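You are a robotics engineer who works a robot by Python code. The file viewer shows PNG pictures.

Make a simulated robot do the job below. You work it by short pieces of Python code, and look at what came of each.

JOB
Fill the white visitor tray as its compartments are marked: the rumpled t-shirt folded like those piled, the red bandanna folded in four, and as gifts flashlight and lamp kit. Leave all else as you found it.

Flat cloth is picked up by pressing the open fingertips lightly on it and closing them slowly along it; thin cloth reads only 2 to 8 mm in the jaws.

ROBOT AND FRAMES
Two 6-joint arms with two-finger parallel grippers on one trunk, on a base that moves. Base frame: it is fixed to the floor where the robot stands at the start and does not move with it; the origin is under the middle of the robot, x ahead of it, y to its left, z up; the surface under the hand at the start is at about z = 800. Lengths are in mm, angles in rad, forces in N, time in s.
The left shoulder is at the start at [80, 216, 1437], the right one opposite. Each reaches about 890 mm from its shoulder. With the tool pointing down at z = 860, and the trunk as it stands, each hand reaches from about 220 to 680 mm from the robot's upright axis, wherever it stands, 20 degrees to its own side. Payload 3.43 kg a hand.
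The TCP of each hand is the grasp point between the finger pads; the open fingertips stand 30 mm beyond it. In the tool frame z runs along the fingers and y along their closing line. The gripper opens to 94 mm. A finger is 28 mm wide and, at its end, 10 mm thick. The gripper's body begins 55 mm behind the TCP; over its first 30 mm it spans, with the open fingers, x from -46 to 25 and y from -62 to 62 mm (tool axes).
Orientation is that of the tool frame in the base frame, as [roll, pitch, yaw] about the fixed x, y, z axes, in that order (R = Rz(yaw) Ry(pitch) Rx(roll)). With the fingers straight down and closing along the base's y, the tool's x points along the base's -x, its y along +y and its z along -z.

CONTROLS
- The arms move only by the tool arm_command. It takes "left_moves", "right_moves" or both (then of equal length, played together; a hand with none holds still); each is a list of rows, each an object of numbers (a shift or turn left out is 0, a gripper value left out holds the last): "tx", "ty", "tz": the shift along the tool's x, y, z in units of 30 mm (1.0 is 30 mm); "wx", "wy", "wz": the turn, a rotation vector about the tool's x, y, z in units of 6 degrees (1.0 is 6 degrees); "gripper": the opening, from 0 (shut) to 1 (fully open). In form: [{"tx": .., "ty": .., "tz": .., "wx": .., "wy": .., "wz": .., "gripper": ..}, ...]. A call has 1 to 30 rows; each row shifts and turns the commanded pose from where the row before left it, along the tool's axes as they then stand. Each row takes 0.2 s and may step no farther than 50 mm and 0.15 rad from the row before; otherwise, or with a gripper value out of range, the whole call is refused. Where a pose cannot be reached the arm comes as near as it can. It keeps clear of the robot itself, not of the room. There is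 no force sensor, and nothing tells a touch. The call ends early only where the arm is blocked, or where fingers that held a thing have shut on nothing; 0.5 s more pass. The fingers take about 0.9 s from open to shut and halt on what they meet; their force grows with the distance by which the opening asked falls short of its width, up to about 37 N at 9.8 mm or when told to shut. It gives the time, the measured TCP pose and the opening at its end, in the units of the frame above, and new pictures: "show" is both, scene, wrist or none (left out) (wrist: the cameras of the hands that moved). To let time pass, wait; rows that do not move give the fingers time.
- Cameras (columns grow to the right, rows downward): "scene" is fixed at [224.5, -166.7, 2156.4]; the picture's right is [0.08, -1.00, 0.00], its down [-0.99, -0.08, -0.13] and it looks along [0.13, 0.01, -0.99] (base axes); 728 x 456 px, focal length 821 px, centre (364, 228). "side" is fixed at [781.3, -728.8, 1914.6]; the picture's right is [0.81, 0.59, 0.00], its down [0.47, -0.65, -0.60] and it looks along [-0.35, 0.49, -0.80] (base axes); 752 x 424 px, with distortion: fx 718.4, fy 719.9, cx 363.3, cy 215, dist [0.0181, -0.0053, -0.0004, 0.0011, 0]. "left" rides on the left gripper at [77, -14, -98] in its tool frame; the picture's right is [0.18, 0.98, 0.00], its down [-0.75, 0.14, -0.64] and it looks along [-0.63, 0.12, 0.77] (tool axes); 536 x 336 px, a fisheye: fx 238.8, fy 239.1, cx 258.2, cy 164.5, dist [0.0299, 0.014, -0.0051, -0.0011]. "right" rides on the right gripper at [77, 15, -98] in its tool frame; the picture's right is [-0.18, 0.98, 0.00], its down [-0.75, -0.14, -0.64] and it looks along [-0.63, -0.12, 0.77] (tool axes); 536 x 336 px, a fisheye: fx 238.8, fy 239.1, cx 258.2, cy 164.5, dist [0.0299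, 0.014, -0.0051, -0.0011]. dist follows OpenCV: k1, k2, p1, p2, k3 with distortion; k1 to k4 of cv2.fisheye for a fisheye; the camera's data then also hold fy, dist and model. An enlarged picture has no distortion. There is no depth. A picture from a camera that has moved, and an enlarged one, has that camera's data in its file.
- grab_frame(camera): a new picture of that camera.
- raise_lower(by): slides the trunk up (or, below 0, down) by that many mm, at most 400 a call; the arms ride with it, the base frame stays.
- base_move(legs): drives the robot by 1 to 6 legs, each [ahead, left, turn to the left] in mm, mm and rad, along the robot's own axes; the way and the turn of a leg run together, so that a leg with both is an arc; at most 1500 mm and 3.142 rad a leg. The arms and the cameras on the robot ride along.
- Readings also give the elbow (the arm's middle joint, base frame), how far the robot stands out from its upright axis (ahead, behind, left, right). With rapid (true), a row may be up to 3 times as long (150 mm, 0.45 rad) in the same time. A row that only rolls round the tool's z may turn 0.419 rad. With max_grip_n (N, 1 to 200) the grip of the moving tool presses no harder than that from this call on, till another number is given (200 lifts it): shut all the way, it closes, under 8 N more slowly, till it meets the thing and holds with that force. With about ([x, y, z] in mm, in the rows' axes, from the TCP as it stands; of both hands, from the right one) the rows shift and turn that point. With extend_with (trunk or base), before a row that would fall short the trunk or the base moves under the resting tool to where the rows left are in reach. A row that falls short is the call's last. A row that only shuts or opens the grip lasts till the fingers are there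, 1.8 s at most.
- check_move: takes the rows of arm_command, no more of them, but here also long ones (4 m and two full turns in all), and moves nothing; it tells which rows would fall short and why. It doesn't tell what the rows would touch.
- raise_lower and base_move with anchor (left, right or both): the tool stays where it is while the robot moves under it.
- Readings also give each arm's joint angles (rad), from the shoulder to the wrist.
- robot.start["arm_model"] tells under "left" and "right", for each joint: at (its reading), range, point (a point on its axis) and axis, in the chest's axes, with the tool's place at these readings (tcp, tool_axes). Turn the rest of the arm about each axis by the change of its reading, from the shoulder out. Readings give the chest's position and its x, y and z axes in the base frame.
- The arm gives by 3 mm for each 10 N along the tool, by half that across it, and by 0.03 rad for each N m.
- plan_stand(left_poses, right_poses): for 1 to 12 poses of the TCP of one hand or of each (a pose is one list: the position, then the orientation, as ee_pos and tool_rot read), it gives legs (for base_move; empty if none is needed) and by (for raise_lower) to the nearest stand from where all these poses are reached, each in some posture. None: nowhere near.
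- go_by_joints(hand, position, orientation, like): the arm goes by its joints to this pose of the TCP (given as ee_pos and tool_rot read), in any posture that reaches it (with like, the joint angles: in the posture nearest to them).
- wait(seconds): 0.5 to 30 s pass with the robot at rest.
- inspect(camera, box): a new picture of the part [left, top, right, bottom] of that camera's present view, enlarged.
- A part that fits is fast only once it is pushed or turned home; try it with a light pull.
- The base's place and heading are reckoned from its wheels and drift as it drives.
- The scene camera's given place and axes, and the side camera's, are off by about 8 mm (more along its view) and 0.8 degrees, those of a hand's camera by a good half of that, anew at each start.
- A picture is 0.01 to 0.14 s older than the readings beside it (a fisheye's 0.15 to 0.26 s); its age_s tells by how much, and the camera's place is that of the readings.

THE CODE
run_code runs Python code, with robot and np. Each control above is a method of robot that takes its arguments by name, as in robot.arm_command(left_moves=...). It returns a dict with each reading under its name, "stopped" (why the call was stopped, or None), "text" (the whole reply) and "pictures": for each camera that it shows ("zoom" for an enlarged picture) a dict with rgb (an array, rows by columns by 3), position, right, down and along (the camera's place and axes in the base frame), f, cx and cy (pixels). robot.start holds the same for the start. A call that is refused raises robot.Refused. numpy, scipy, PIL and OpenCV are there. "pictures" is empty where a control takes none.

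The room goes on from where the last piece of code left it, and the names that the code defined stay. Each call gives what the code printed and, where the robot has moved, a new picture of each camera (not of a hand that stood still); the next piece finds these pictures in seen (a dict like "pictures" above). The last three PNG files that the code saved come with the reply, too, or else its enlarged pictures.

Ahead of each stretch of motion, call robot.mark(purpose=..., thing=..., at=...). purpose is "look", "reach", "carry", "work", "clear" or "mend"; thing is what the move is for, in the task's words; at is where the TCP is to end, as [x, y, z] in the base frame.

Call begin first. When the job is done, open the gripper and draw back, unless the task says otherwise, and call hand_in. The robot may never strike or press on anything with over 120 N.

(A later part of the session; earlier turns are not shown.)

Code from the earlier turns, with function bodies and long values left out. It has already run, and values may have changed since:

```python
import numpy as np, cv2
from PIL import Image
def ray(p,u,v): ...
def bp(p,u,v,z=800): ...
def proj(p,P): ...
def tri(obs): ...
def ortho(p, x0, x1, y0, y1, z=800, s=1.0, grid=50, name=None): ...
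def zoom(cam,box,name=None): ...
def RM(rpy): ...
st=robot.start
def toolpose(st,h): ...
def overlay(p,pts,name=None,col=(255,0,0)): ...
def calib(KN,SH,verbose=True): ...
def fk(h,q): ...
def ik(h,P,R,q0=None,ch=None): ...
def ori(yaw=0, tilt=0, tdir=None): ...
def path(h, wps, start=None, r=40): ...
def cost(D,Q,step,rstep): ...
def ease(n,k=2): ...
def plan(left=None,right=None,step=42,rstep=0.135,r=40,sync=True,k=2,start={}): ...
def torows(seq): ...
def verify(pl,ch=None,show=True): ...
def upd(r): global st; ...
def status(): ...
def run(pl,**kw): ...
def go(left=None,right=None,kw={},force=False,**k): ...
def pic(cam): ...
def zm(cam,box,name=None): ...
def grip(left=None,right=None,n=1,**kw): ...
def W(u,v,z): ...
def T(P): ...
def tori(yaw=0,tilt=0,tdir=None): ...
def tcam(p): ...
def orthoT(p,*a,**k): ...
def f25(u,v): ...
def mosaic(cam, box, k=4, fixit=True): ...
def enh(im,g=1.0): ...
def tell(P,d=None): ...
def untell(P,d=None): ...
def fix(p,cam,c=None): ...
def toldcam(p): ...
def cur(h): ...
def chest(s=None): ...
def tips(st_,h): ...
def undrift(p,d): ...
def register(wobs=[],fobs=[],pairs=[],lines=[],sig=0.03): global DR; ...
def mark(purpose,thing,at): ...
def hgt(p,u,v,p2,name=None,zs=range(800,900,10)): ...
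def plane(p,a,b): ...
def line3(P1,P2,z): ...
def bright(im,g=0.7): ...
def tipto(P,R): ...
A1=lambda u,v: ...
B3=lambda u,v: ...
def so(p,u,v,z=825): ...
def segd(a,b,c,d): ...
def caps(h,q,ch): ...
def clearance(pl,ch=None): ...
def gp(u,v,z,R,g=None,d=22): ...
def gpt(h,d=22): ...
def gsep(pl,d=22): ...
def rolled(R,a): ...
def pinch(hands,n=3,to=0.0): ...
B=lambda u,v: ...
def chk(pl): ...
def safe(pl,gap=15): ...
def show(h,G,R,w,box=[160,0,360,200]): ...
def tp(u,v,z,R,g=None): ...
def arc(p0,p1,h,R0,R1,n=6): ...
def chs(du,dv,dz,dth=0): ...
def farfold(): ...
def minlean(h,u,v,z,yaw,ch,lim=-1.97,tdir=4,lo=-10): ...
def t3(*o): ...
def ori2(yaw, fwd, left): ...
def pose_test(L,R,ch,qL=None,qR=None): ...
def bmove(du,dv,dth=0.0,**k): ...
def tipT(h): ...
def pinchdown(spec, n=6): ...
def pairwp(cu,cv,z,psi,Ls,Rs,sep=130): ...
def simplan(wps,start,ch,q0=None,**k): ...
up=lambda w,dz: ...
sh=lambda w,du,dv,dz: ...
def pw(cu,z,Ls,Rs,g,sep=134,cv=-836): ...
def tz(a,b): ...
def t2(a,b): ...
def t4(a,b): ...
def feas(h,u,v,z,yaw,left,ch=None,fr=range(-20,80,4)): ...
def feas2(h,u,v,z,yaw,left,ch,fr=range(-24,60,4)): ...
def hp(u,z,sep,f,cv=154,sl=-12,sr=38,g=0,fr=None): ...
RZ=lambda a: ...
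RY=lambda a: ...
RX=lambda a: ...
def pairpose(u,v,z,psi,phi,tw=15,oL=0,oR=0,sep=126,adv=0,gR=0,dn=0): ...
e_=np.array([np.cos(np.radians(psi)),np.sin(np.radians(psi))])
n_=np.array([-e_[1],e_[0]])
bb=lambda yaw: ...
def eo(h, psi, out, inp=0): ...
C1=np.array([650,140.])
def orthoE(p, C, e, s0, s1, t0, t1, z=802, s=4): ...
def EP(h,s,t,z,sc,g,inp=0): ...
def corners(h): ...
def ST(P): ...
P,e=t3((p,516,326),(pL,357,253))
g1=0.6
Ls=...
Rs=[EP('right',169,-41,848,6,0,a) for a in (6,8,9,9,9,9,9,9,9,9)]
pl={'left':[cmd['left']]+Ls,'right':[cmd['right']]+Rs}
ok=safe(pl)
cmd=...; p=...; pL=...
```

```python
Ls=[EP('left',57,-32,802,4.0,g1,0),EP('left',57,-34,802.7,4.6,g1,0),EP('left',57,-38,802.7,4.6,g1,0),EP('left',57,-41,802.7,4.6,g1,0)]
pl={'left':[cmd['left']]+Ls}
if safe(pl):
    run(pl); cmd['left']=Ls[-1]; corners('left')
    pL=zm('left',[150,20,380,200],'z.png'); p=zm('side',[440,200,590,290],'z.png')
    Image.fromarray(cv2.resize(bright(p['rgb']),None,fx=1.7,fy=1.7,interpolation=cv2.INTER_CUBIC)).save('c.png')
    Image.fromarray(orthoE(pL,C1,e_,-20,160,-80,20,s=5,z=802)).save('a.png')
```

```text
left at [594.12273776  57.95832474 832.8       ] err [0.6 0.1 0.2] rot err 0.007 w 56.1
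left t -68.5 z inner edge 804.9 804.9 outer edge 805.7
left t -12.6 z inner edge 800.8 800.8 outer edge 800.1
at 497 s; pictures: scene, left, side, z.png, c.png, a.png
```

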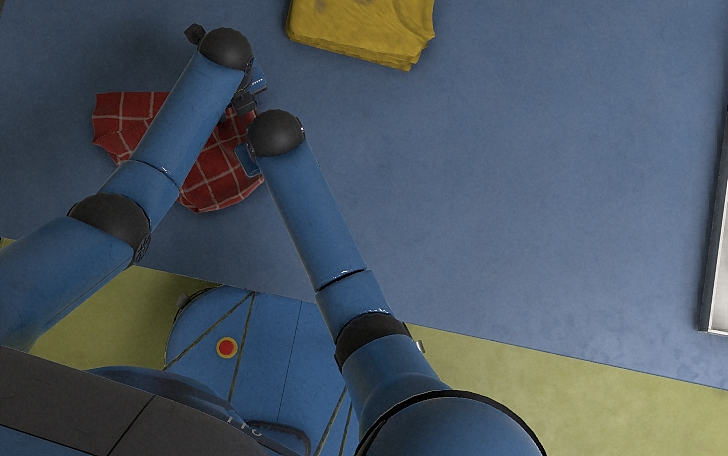

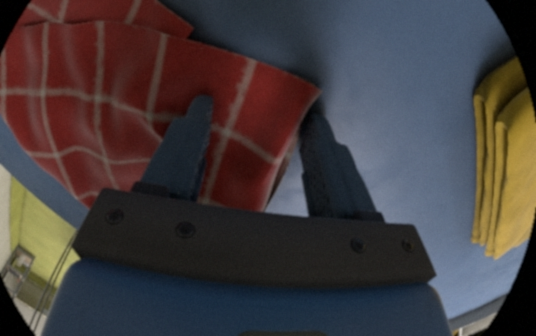

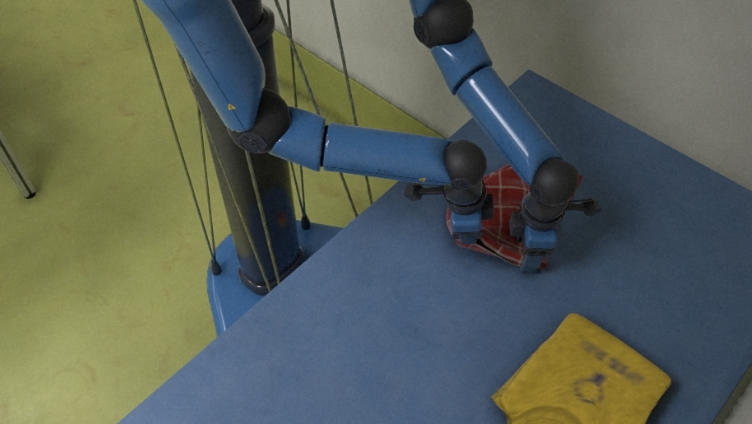

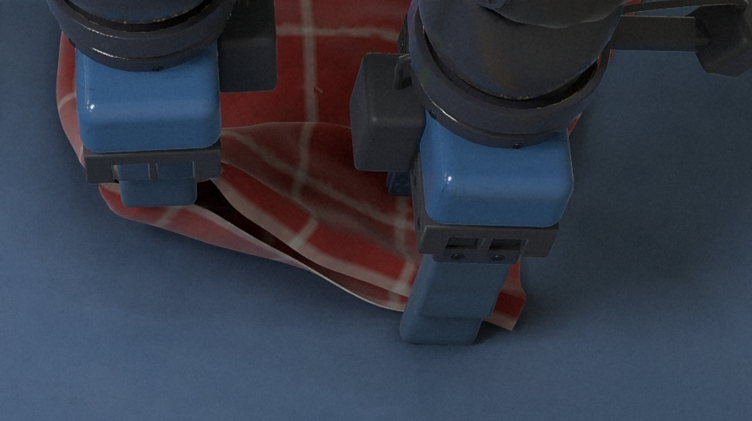

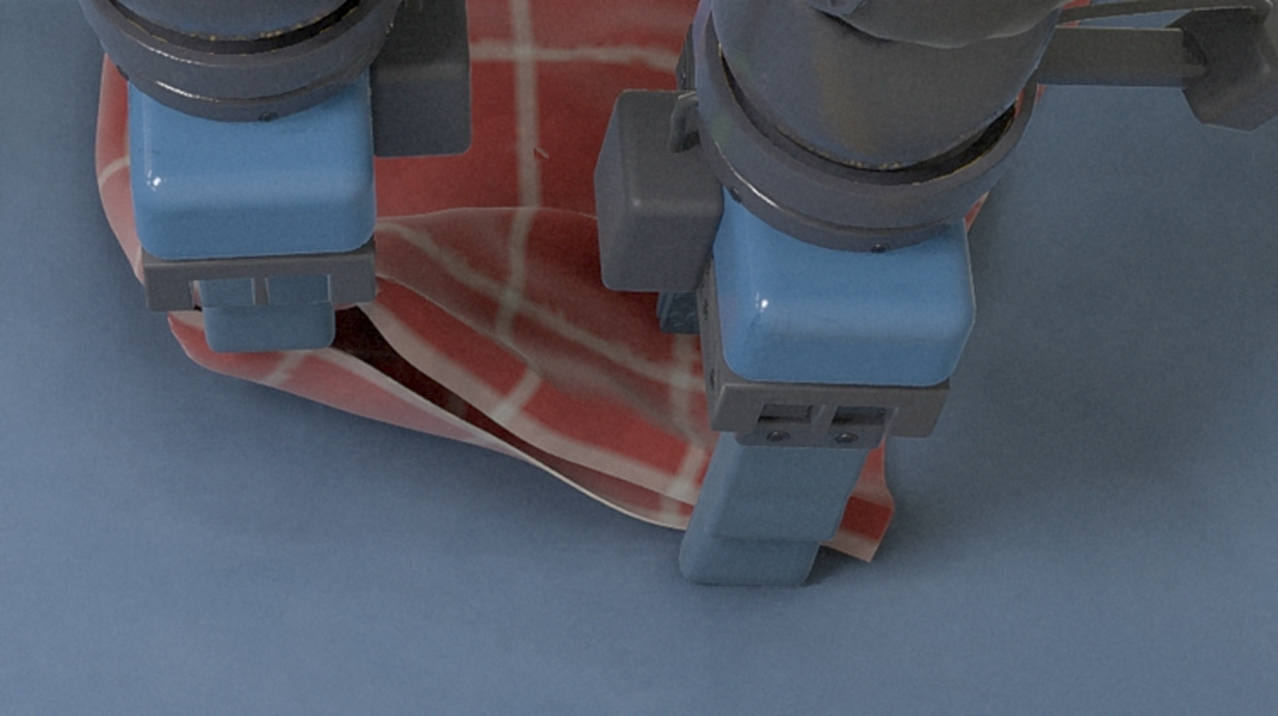

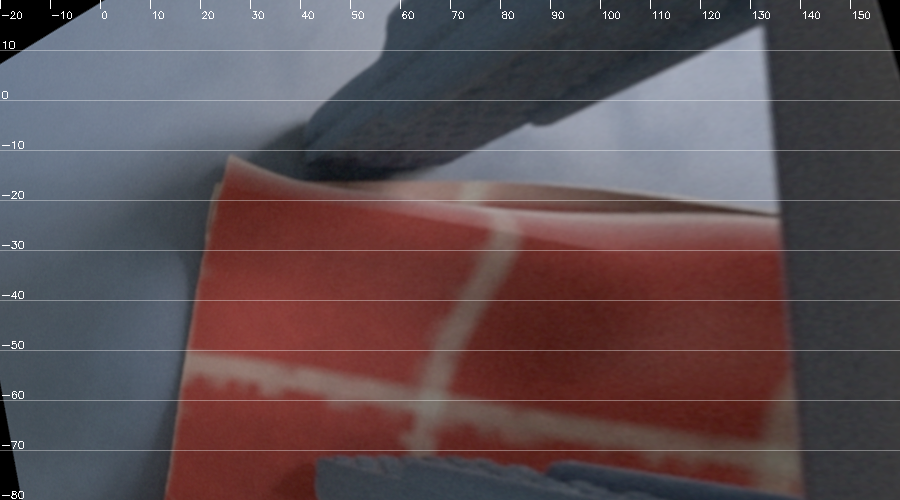

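```python
sch=[(0,3.4,0.54),(3,3.0,0.47),(6.5,3.2,0.40),(10,3.5,0.33),(13,4.0,0.27),(16,4.7,0.20),(19,5.6,0.13),(22,6.7,0.06),(24.5,7.5,0.0),(26,7.8,0.0),(26.3,7.8,0.0)]
Ls=[EP('left',57,-41-d,800.3+(0.5 if g==0 else 0),s_,g) for d,s_,g in sch]
pl={'left':[cmd['left']]+Ls}
if safe(pl):
    run(pl); cmd['left']=Ls[-1]; corners('left')
    pL=zm('left',[170,40,360,190],'z.png'); Image.fromarray(bright(pL['rgb'])).save('a.png')
    if st['left_gripper_width']>1:
        pl=plan([EP('left',56,-74,850,6,0,2)],[EP('right',172,-54,864,6,0,8)],step=16,start={h:cmd[h][:2] for h in cmd})
        if safe(pl):
            mark('carry','red bandanna',tp(745,-770,820,ori2(-90,26,0))[0]); run(pl); cmd={h:pl[h][-1] for h in pl}
            pL=zm('left',[150,20,380,200],'z.png'); pR=zm('right',[160,20,390,200],'z.png'); p=zm('side',[440,190,590,280],'z.png')
            Image.fromarray(cv2.resize(bright(p['rgb']),None,fx=1.7,fy=1.7,interpolation=cv2.INTER_CUBIC)).save('c.png')
            Image.fromarray(np.hstack([bright(pL['rgb']),bright(cv2.resize(pR['rgb'],pL['rgb'].shape[1::-1]))])).save('b.png')
```

```text
left at [580.28744652  77.79048842 831.7       ] err [ 0.6 -0.4  1.2] rot err 0.002 w 8.2
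left t -70.6 z inner edge 802.5 802.5 outer edge 803.9
left t -62.5 z inner edge 801.4 801.4 outer edge 800.1
left at [577.33168451  85.629077   880.        ] err [ 0.3 -0.   0.2] rot err 0.005 w 5.3
right at [488.25365344   2.29220413 893.7       ] err [0.2 1.4 0.2] rot err 0.005 w 2.0
at 502 s; pictures: scene, right, left, side, z.png, c.png, b.png
```

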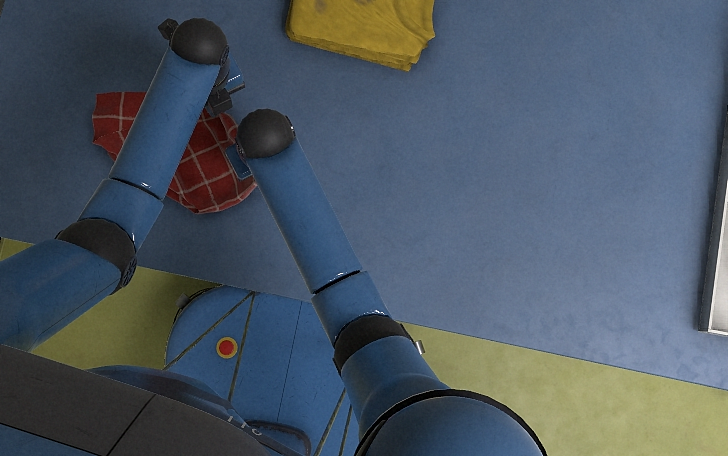

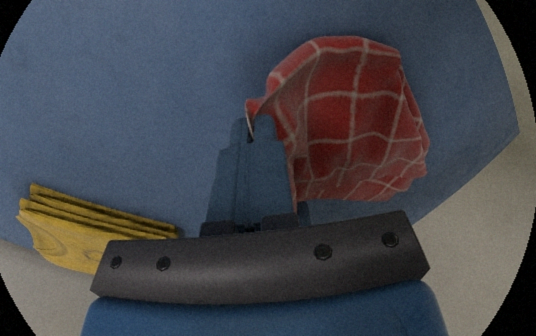

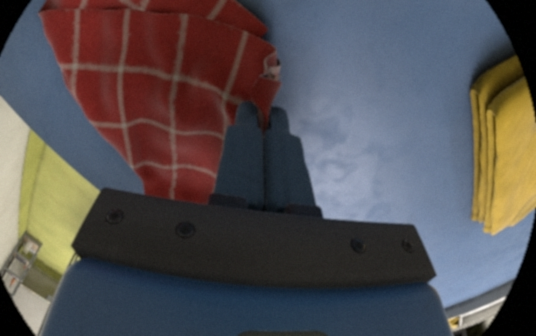

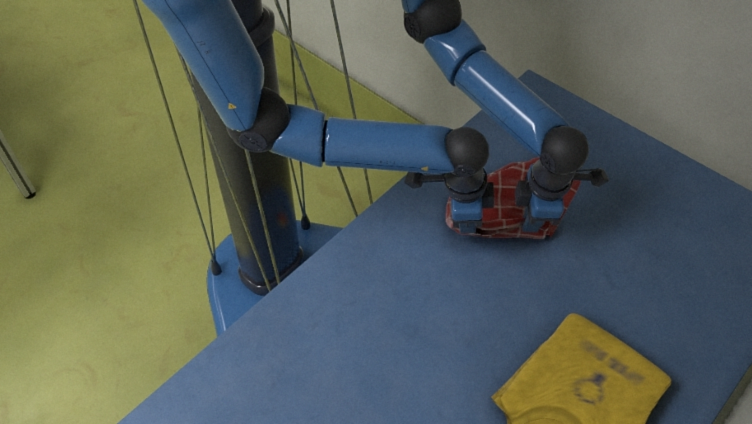

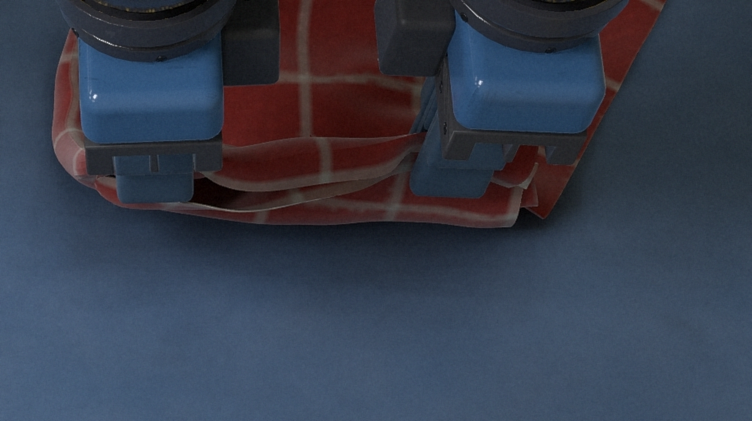

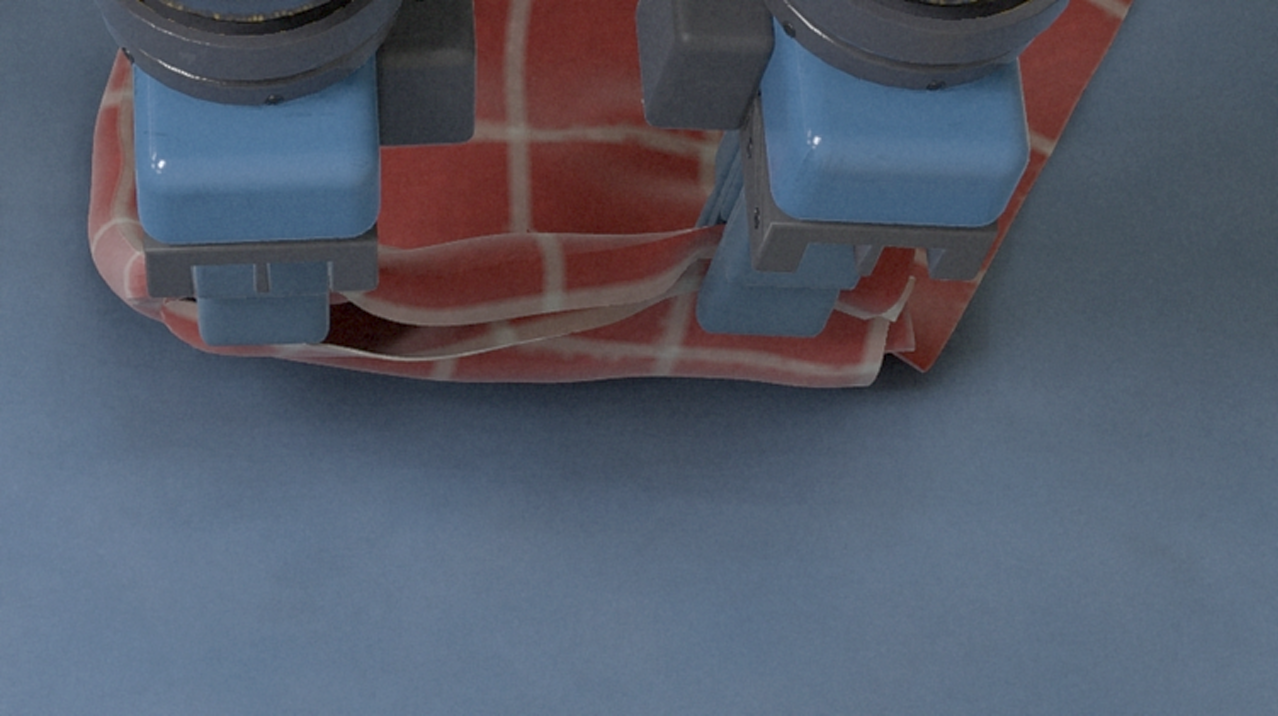

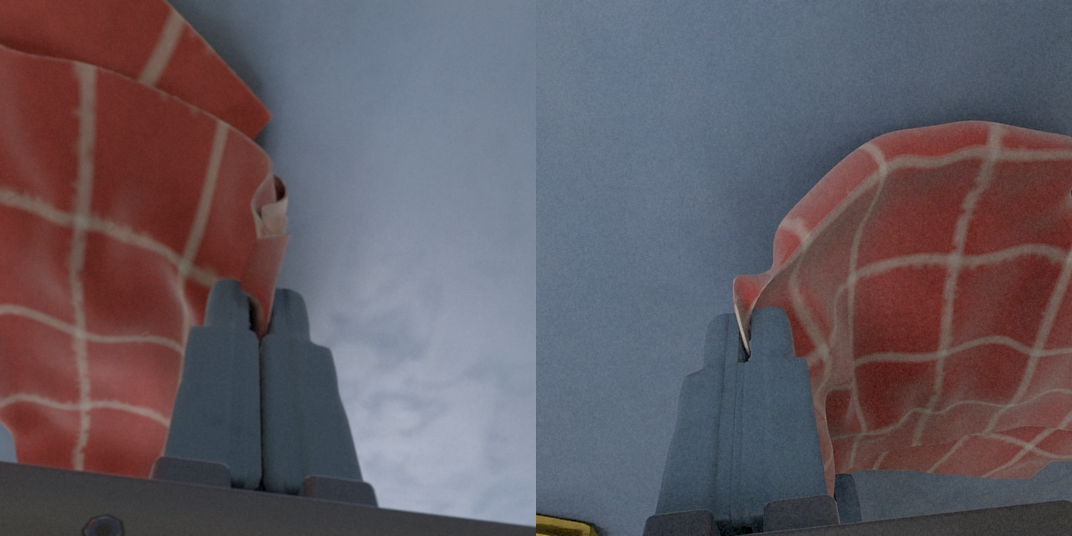

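```python
def PP(u,v,z,ps,out,sep=122,dz=6,iL=2,iR=6,gL=0,gR=0,du=0):
    e=np.array([np.cos(np.radians(ps)),np.sin(np.radians(ps))]); n=np.array([-e[1],e[0]]); c=np.array([u,v])
    return tp(*(c-e*sep/2),z,eo('left',ps,out,iL),gL),tp(*(c+e*sep/2+n*du),z+dz,eo('right',ps,out,iR),gR)
print((tipT('left')+tipT('right'))/2)
wps=[PP(505,140,950,-130,4,120,10),PP(525,150,1060,-115,22,121,8),PP(590,110,1170,-100,36),PP(670,40,1228,-90,42)]
pl=plan([w[0] for w in wps],[w[1] for w in wps],step=34,rstep=0.11,r=40,start={h:cmd[h][:2] for h in cmd})
ok=safe(pl); print(ok,len(pl['left'])); verify(pl); gsep(pl,30)
if ok:
    run(pl); cmd={h:pl[h][-1] for h in pl}; print(tipT('left'),tipT('right'))
    pL=zm('left',[100,0,400,220],'z.png'); pR=zm('right',[130,0,430,220],'z.png'); p=zm('side',[440,130,740,400],'z.png')
    Image.fromarray(cv2.resize(bright(p['rgb']),None,fx=1.7,fy=1.7,interpolation=cv2.INTER_CUBIC)).save('c.png')
    Image.fromarray(np.hstack([bright(pL['rgb']),bright(cv2.resize(pR['rgb'],pL['rgb'].shape[1::-1]))])).save('b.png')
```

```text
[522.2 113.3 857.2]
True 18
left rows 17 maxerr 0.0 bad [] qmin [-0.28  0.01  0.    1.23 -0.14 -1.83 -2.28] qmax [ 0.1   0.34  0.    2.31  0.24 -1.57 -1.41] dq 0.16 elbow end [ 321.  124. 1167.]
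right rows 17 maxerr 0.0 bad [] qmin [-0.9   0.14  0.    1.4  -0.45 -1.9  -1.26] qmax [-0.46  0.4   0.    2.11  0.11 -1.4  -0.02] dq 0.13 elbow end [ 297. -186. 1176.]
sep [118, 118, 119, 119, 120, 119, 119, 120, 120, 120, 120, 120, 121, 121, 121, 121, 121, 122]
left at [ 658.89873415   19.85228464 1250.2       ] err [ 1.3 -0.5 -0.1] rot err 0.007 w 5.6
right at [ 642.27390394 -104.53350643 1255.7       ] err [ 0.3  0.3 -0.5] rot err 0.010 w 1.7
[ 671.2  100.7 1227.8] [ 670.2  -20.8 1233.4]
at 510 s; pictures: scene, right, left, side, z.png, c.png, b.png
```

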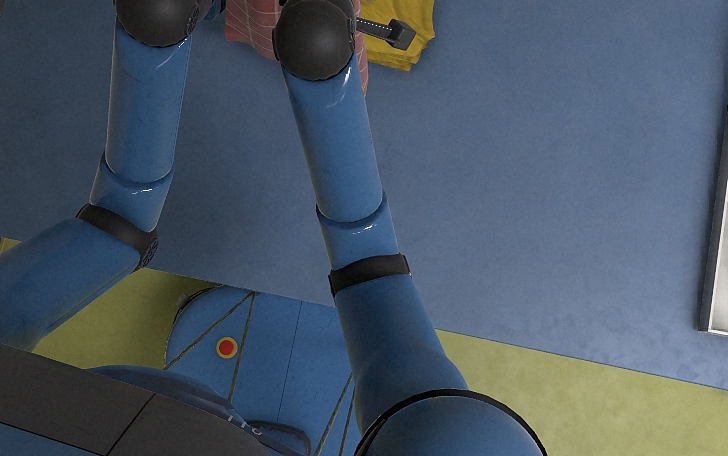

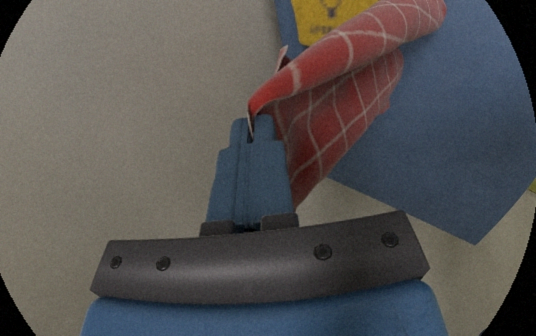

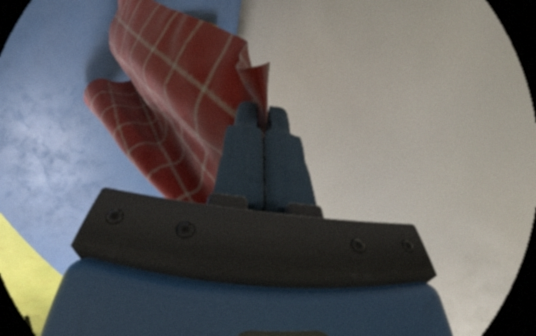

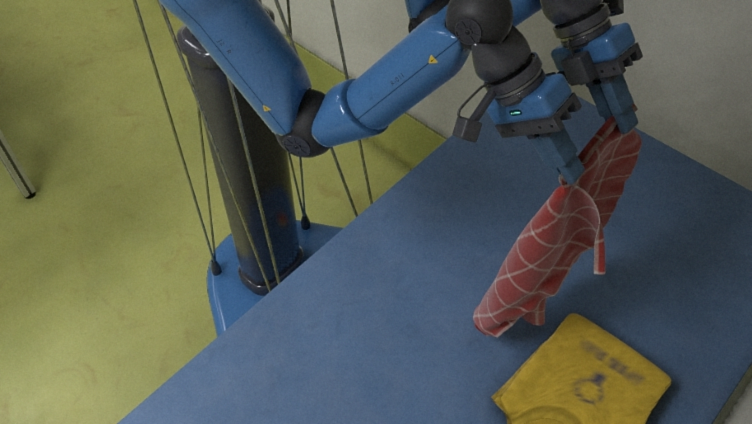

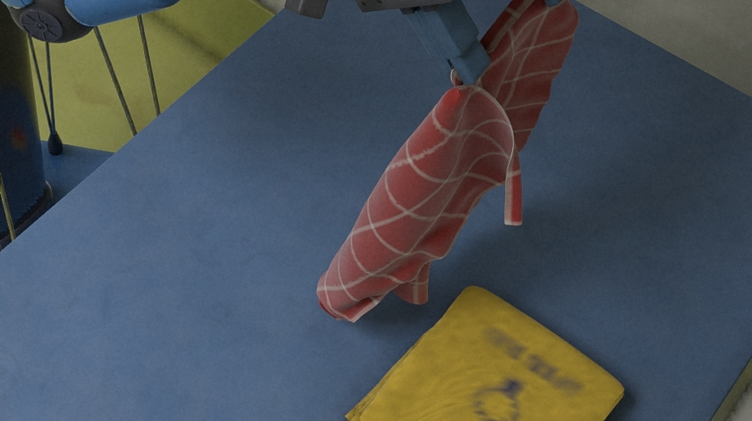

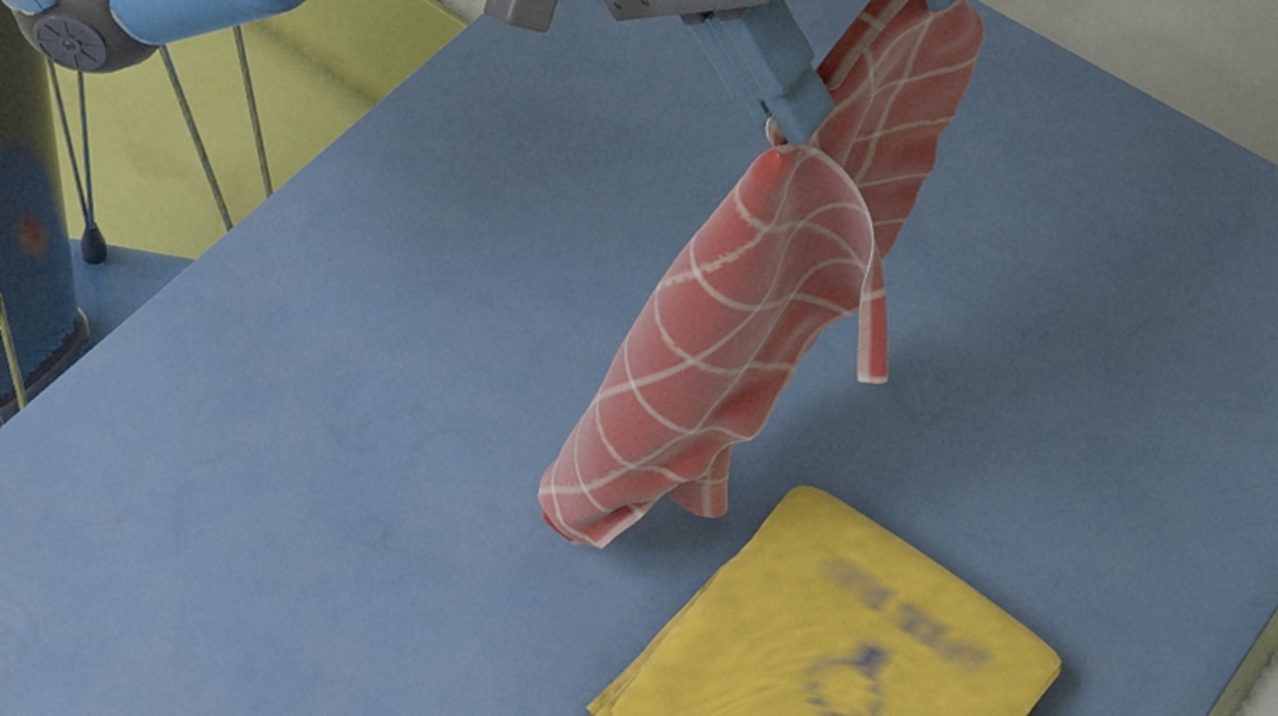

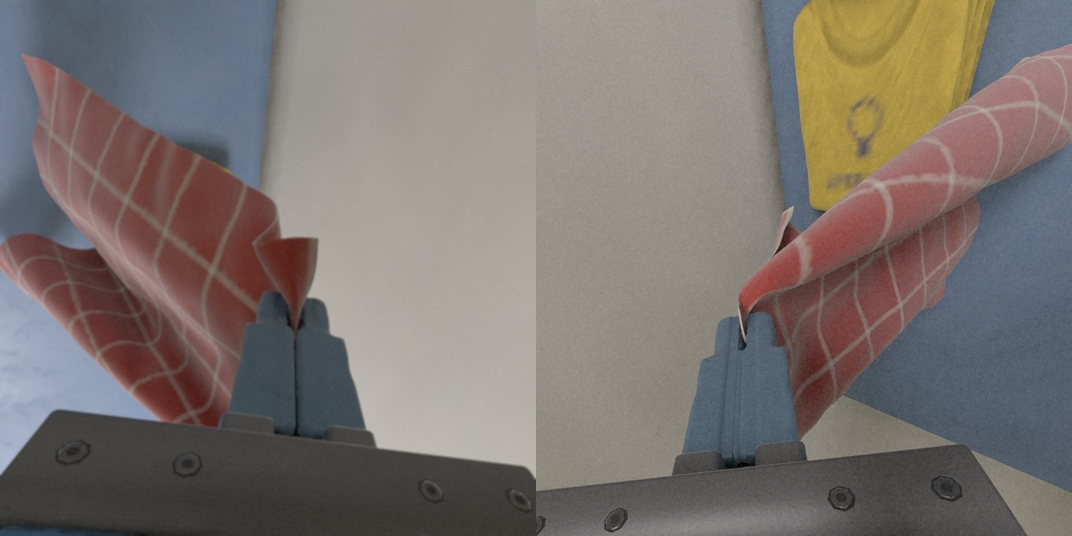

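```python
pr=zm('right',[255,25,325,95],'z.png'); Image.fromarray(bright(pr['rgb'])).save('a.png')
ps=zm('side',[455,170,655,350],'z.png'); Image.fromarray(cv2.resize(bright(ps['rgb']),None,fx=2,fy=2,interpolation=cv2.INTER_CUBIC)).save('b.png')
print(t3((p,887/1.7,382/1.7),(pic('right'),287,45)))
print(st['text'][:1500] if 'text' in st else list(st.keys()))
```

```text
(array([ 748.7,  -19.9, 1088.3]), array([0.7, 0.7]))
time: 509.5
left_ee_pos: [637.3, 56.9, 1250.2]
left_tool_rot: [2.415, 0.024, 1.466]
left_gripper_width: 5.6
left_joint angles: [-0.279, 0.346, 0.0, 2.169, -0.136, -1.796, -1.412]
left_elbow: [297.0, 146.0, 1168.0]
right_ee_pos: [626.2, -68.1, 1255.7]
right_tool_rot: [-2.41, 0.079, -1.59]
right_gripper_width: 1.7
right_joint angles: [-0.459, 0.398, 0.0, 2.1, -0.229, -1.784, -1.248]
right_elbow: [286.0, -164.0, 1177.0]
left joints allow a turn about the tool's z of: [1.571, -4.363]
right joints allow a turn about the tool's z of: [4.189, -1.745]
trunk travel left (down, up): [-827.0, 13.0]
robot x, y, heading: [59.3, -11.5, -0.053]
stands out: [610.0, 380.0, 370.0, 330.0]
chest position: [57.6, -13.7, 1496.2]
chest axes: [[0.9986, -0.0535, -0.0006], [0.0535, 0.9986, 0.0001], [0.0005, -0.0001, 1.0]]
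at 514 s; pictures: a.png, z.png, b.png
```

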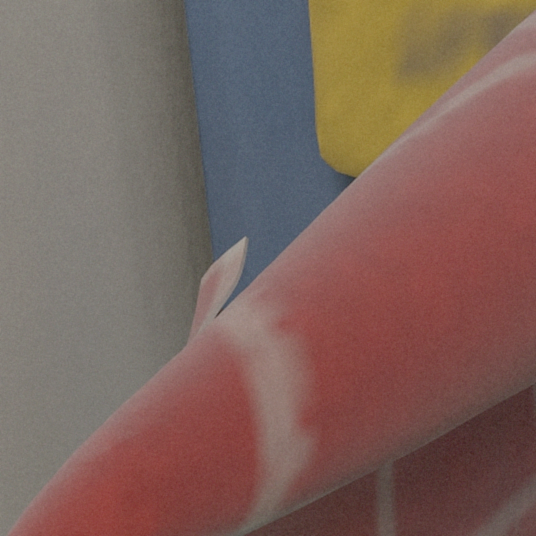

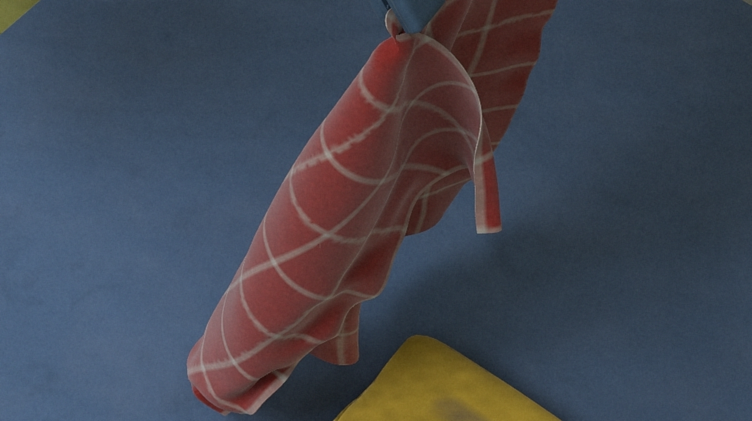

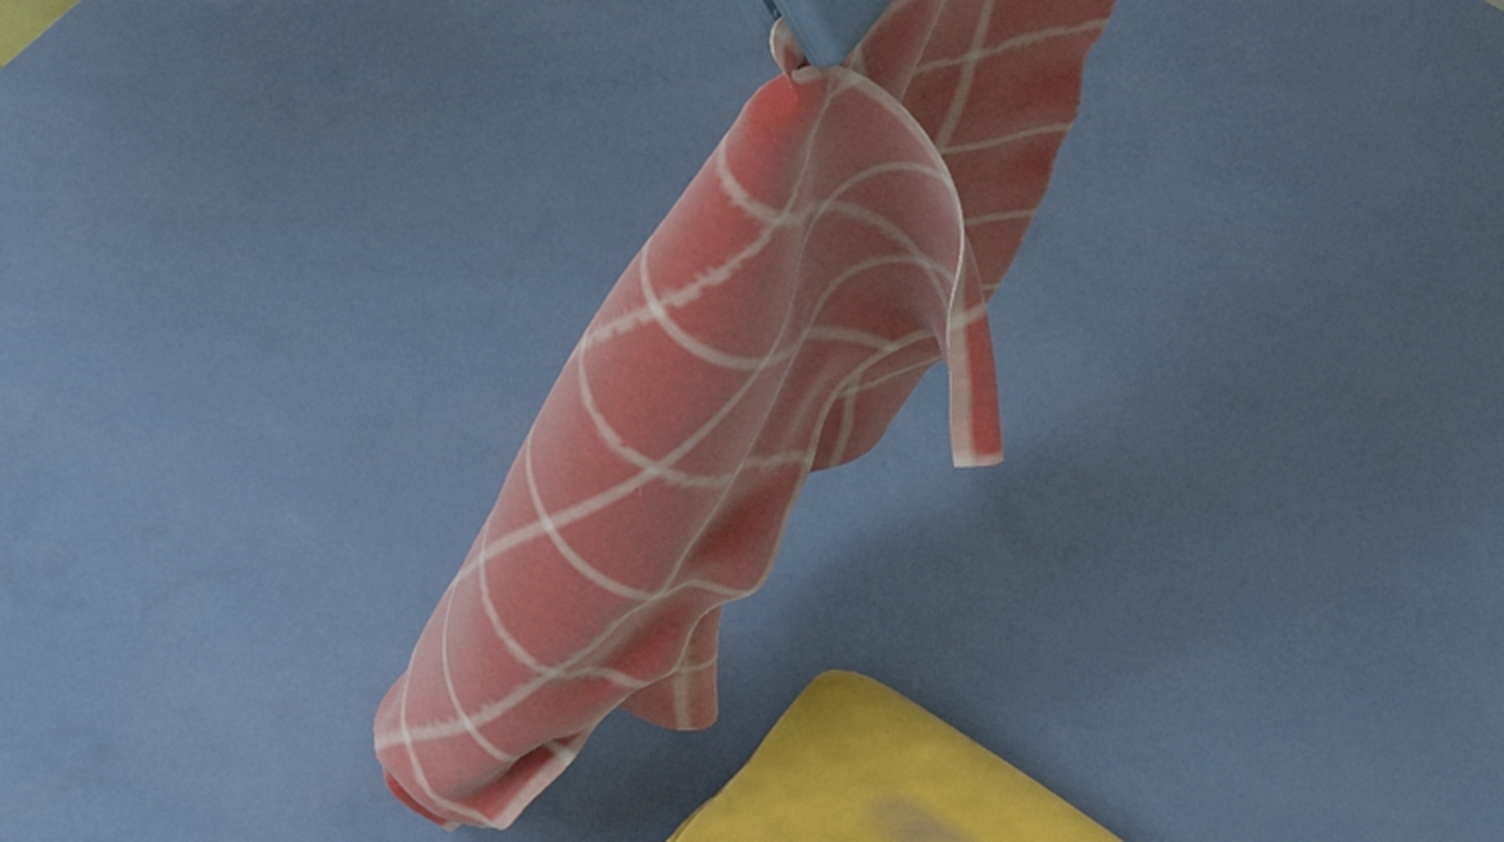

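```python
wps=[PP(605,105,1195,-90,44),PP(565,215,1050,-90,32),PP(552,275,950,-90,24),PP(545,325,885,-90,18)]
pl=plan([w[0] for w in wps],[w[1] for w in wps],step=32,r=40,start={h:cmd[h][:2] for h in cmd})
ok=safe(pl); print(ok,len(pl['left'])); verify(pl); clearance(pl)
if ok:
    mark('mend','red bandanna',pl['right'][-1][0]); run(pl); cmd={h:pl[h][-1] for h in pl}; print(tipT('left'),tipT('right'))
    pL=zm('left',[100,0,450,220],'z.png'); pR=zm('right',[80,0,450,220],'z.png'); pS=zm('side',[440,110,700,340],'c.png')
    Image.fromarray(np.hstack([bright(pL['rgb']),bright(cv2.resize(pR['rgb'],pL['rgb'].shape[1::-1]))])).save('b.png')
    m=mosaic('scene',[40,10,340,230],k=2)
    Image.fromarray(np.hstack([bright(orthoT(q,400,740,0,400,z=803,s=2,grid=20)) for q in (m,pS)])).save('a.png')
```

```text
True 18
left rows 17 maxerr 0.0 bad [] qmin [-0.28 -0.1   0.    1.55 -0.14 -1.79 -2.14] qmax [ 0.51  0.34  0.    2.37  0.21 -1.35 -1.41] dq 0.11 elbow end [ 226.  204. 1136.]
right rows 17 maxerr 0.0 bad [] qmin [-0.96  0.26  0.    0.46 -0.4  -1.78 -1.26] qmax [-0.46  0.76  0.    2.14 -0.22 -0.97 -0.49] dq 0.23 elbow end [ 314.  -38. 1258.]
arm gap [46, 46, 46, 46, 46, 46, 46, 46, 46, 46, 46, 46, 46, 46, 46, 44, 41, 40] lowest body z 943
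left at [578.89237418 317.28723949 914.2       ] err [-0.9 -0.1  0.7] rot err 0.005 w 5.9
right at [563.76607232 192.83501977 919.8       ] err [-0.3  0.7  0.4] rot err 0.009 w 1.7
[544.3 385.9 885.7] [544.5 264.7 891.4]
at 523 s; pictures: scene, right, left, side, c.png, b.png, a.png
```

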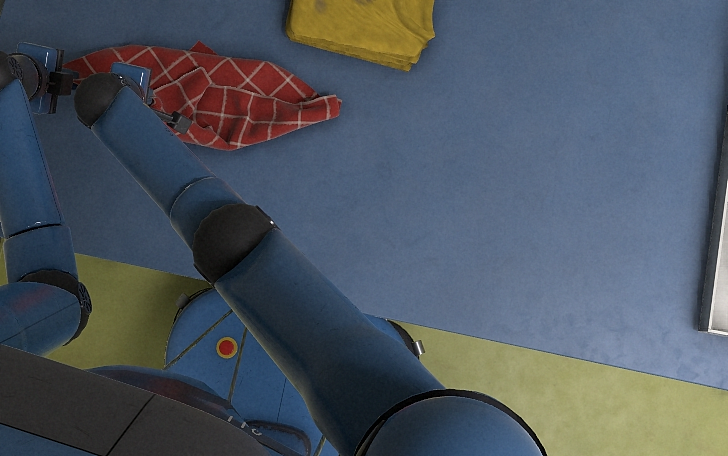

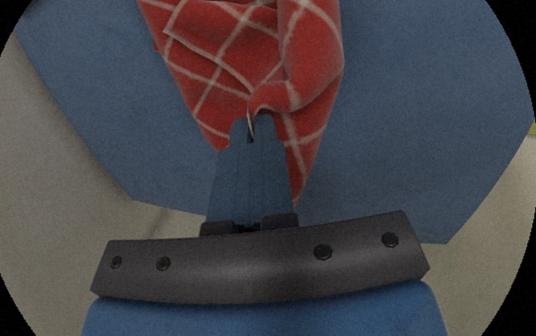

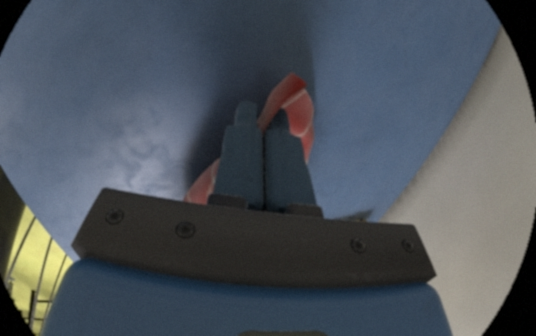

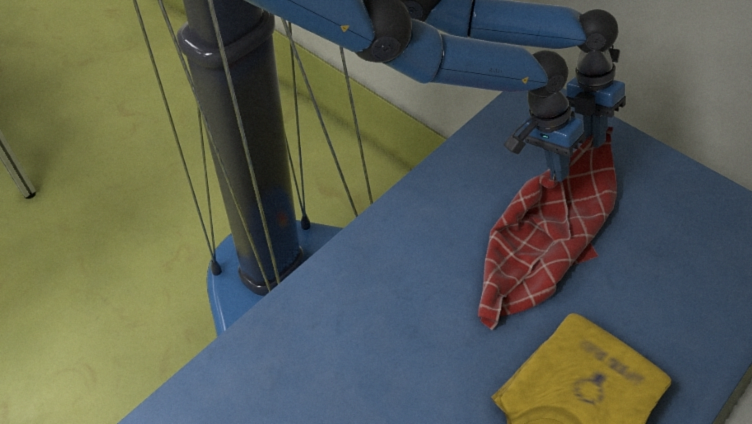

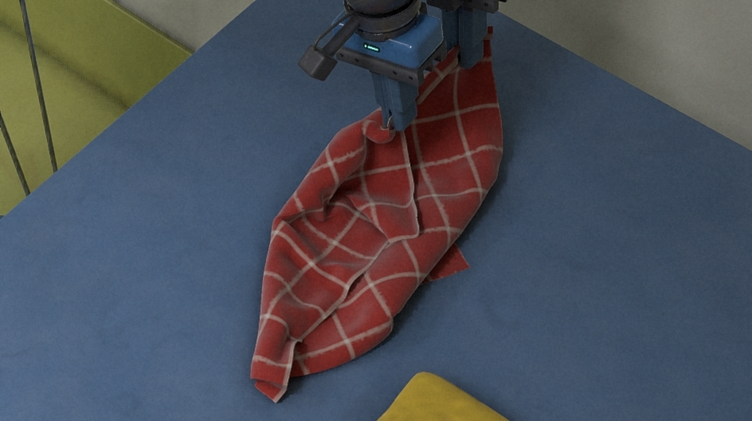

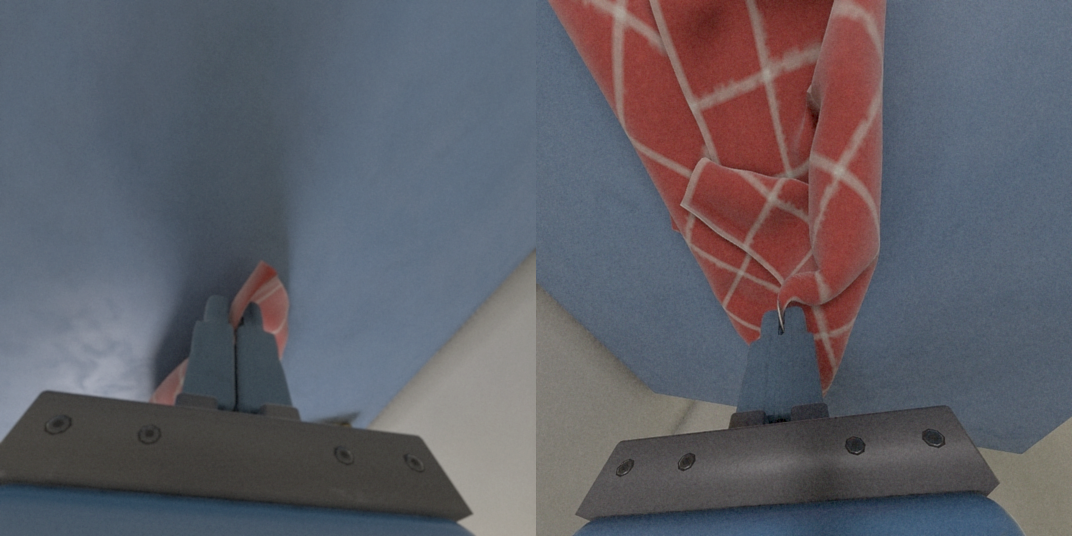

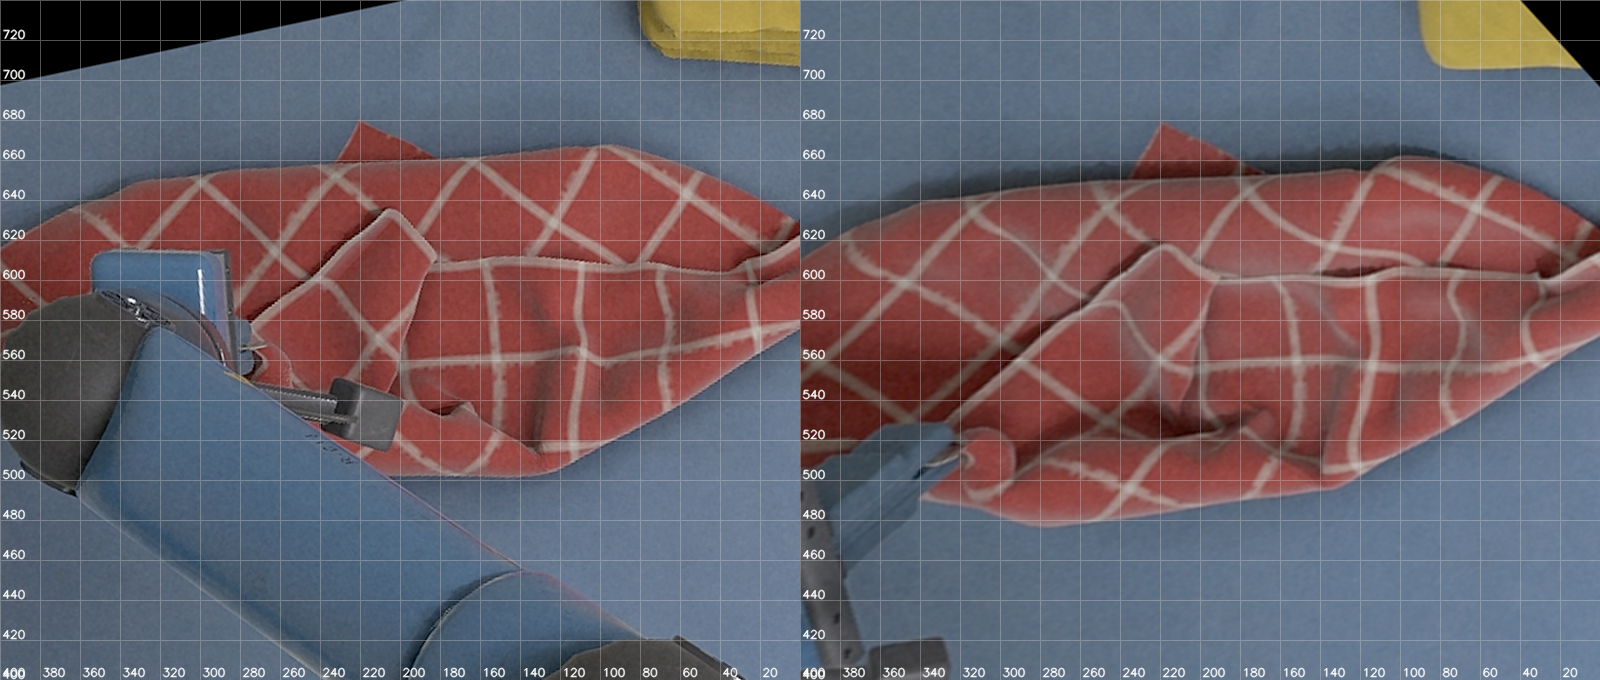

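```python
pr=zm('right',[130,0,290,120],'z.png'); ps=zm('side',[530,190,600,265],'z.png'); pc=zm('scene',[140,40,240,130],'z.png')
Image.fromarray(cv2.resize(bright(pr['rgb']),None,fx=1.6,fy=1.6,interpolation=cv2.INTER_CUBIC)).save('a.png')
Image.fromarray(cv2.resize(bright(ps['rgb']),None,fx=1.6,fy=1.6,interpolation=cv2.INTER_CUBIC)).save('b.png')
Image.fromarray(cv2.resize(bright(pc['rgb']),None,fx=1.6,fy=1.6,interpolation=cv2.INTER_CUBIC)).save('c.png')
```

```text
at 526 s; pictures: a.png, b.png, c.png
```

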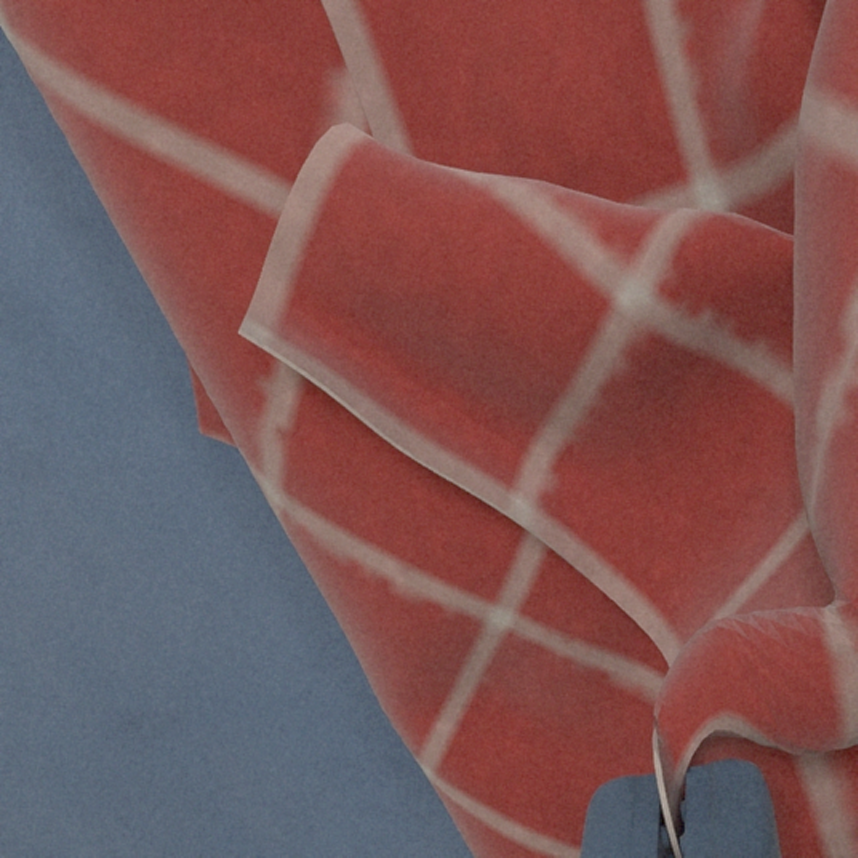

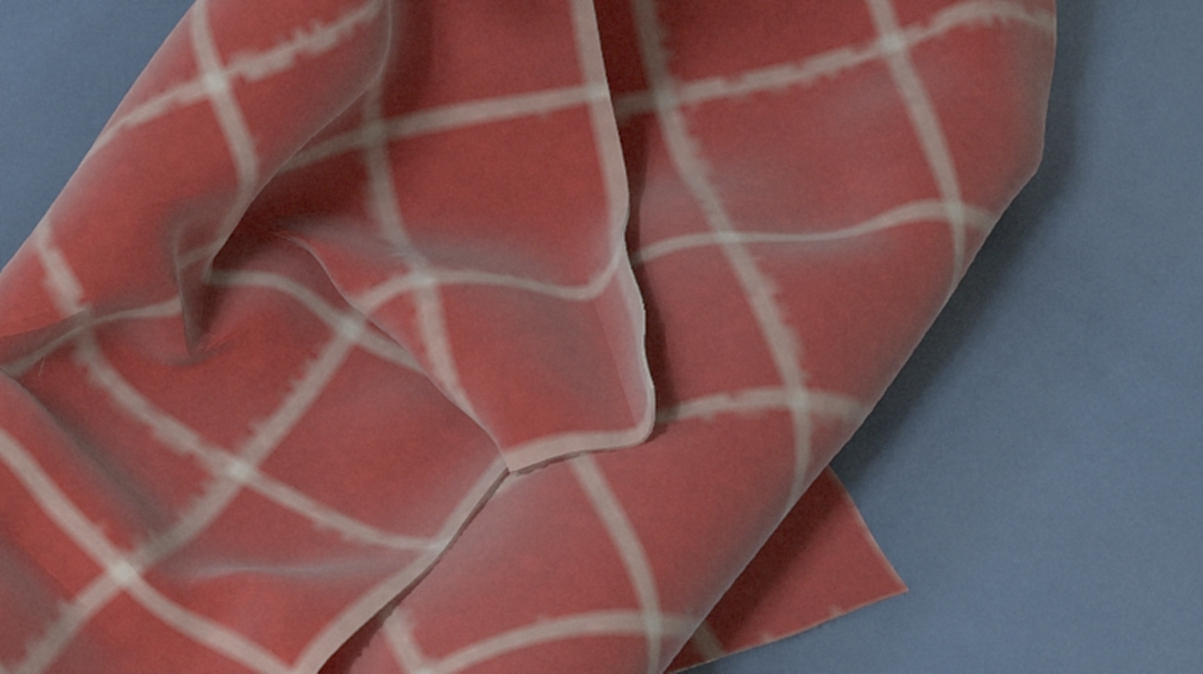

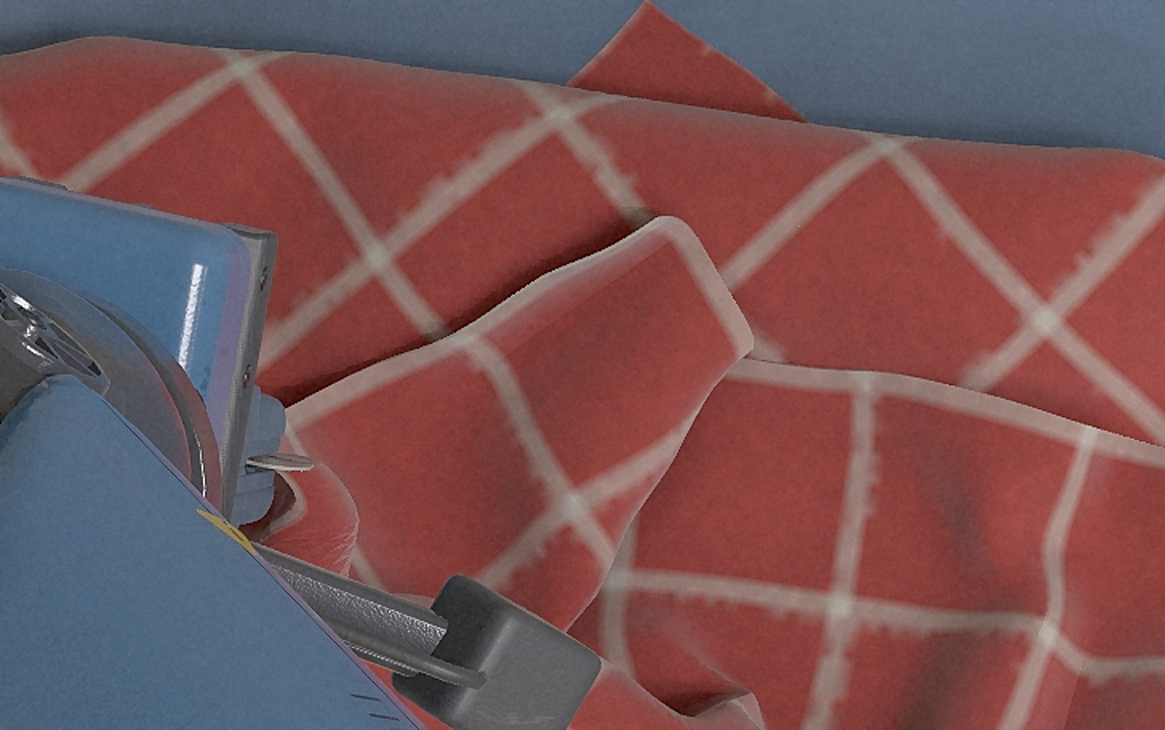

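```python
import inspect as _i
status()
print(cmd)
```

```text
left [578.89237418 317.28723949 914.2       ] z [ 0.31 -0.07 -0.95] y [ 0.94 -0.12  0.31] w 5.9 q [0.513, 0.044, 0.0, 1.559, 0.194, -1.347, -2.133]
right [563.76607232 192.83501977 919.8       ] z [ 0.32  0.07 -0.95] y [-0.94  0.13 -0.31] w 1.7 q [-0.96, 0.756, 0.0, 0.464, -0.239, -0.967, -0.482]
t 521.2 base [59.3, -11.5, -0.053] chest [56.8, -13.9, 1496.2]
{'left': (array([579.74383185, 317.35562941, 913.51431475]), array([[ 0.13509225,  0.94366081,  0.30208335],
       [ 0.99027694, -0.11837553, -0.07306722],
       [-0.03319139,  0.30901699, -0.95047716]]), np.float64(0.0)), 'right': (array([564.08296813, 192.1484084 , 919.37539588]), array([[-0.09173567, -0.94366081,  0.31794471],
       [-0.99080862,  0.11837553,  0.06546378],
       [-0.09941248, -0.30901699, -0.94584653]]), np.float64(0.0))}
at 526 s; pictures: none, as the robot has not moved
```

```python
from PIL import Image
pc0=pic('scene'); ps0=pic('side'); pl0=pic('left'); pr0=pic('right')
Image.fromarray(pc0['rgb']).resize((1456,912)).save('a_scene.png')
Image.fromarray(ps0['rgb']).resize((1504,848)).save('a_side.png')
Image.fromarray(np.vstack([pl0['rgb'],pr0['rgb']])).resize((1072,1344)).save('a_w.png')
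```

```text
at 529 s; pictures: a_scene.png, a_side.png, a_w.png
```

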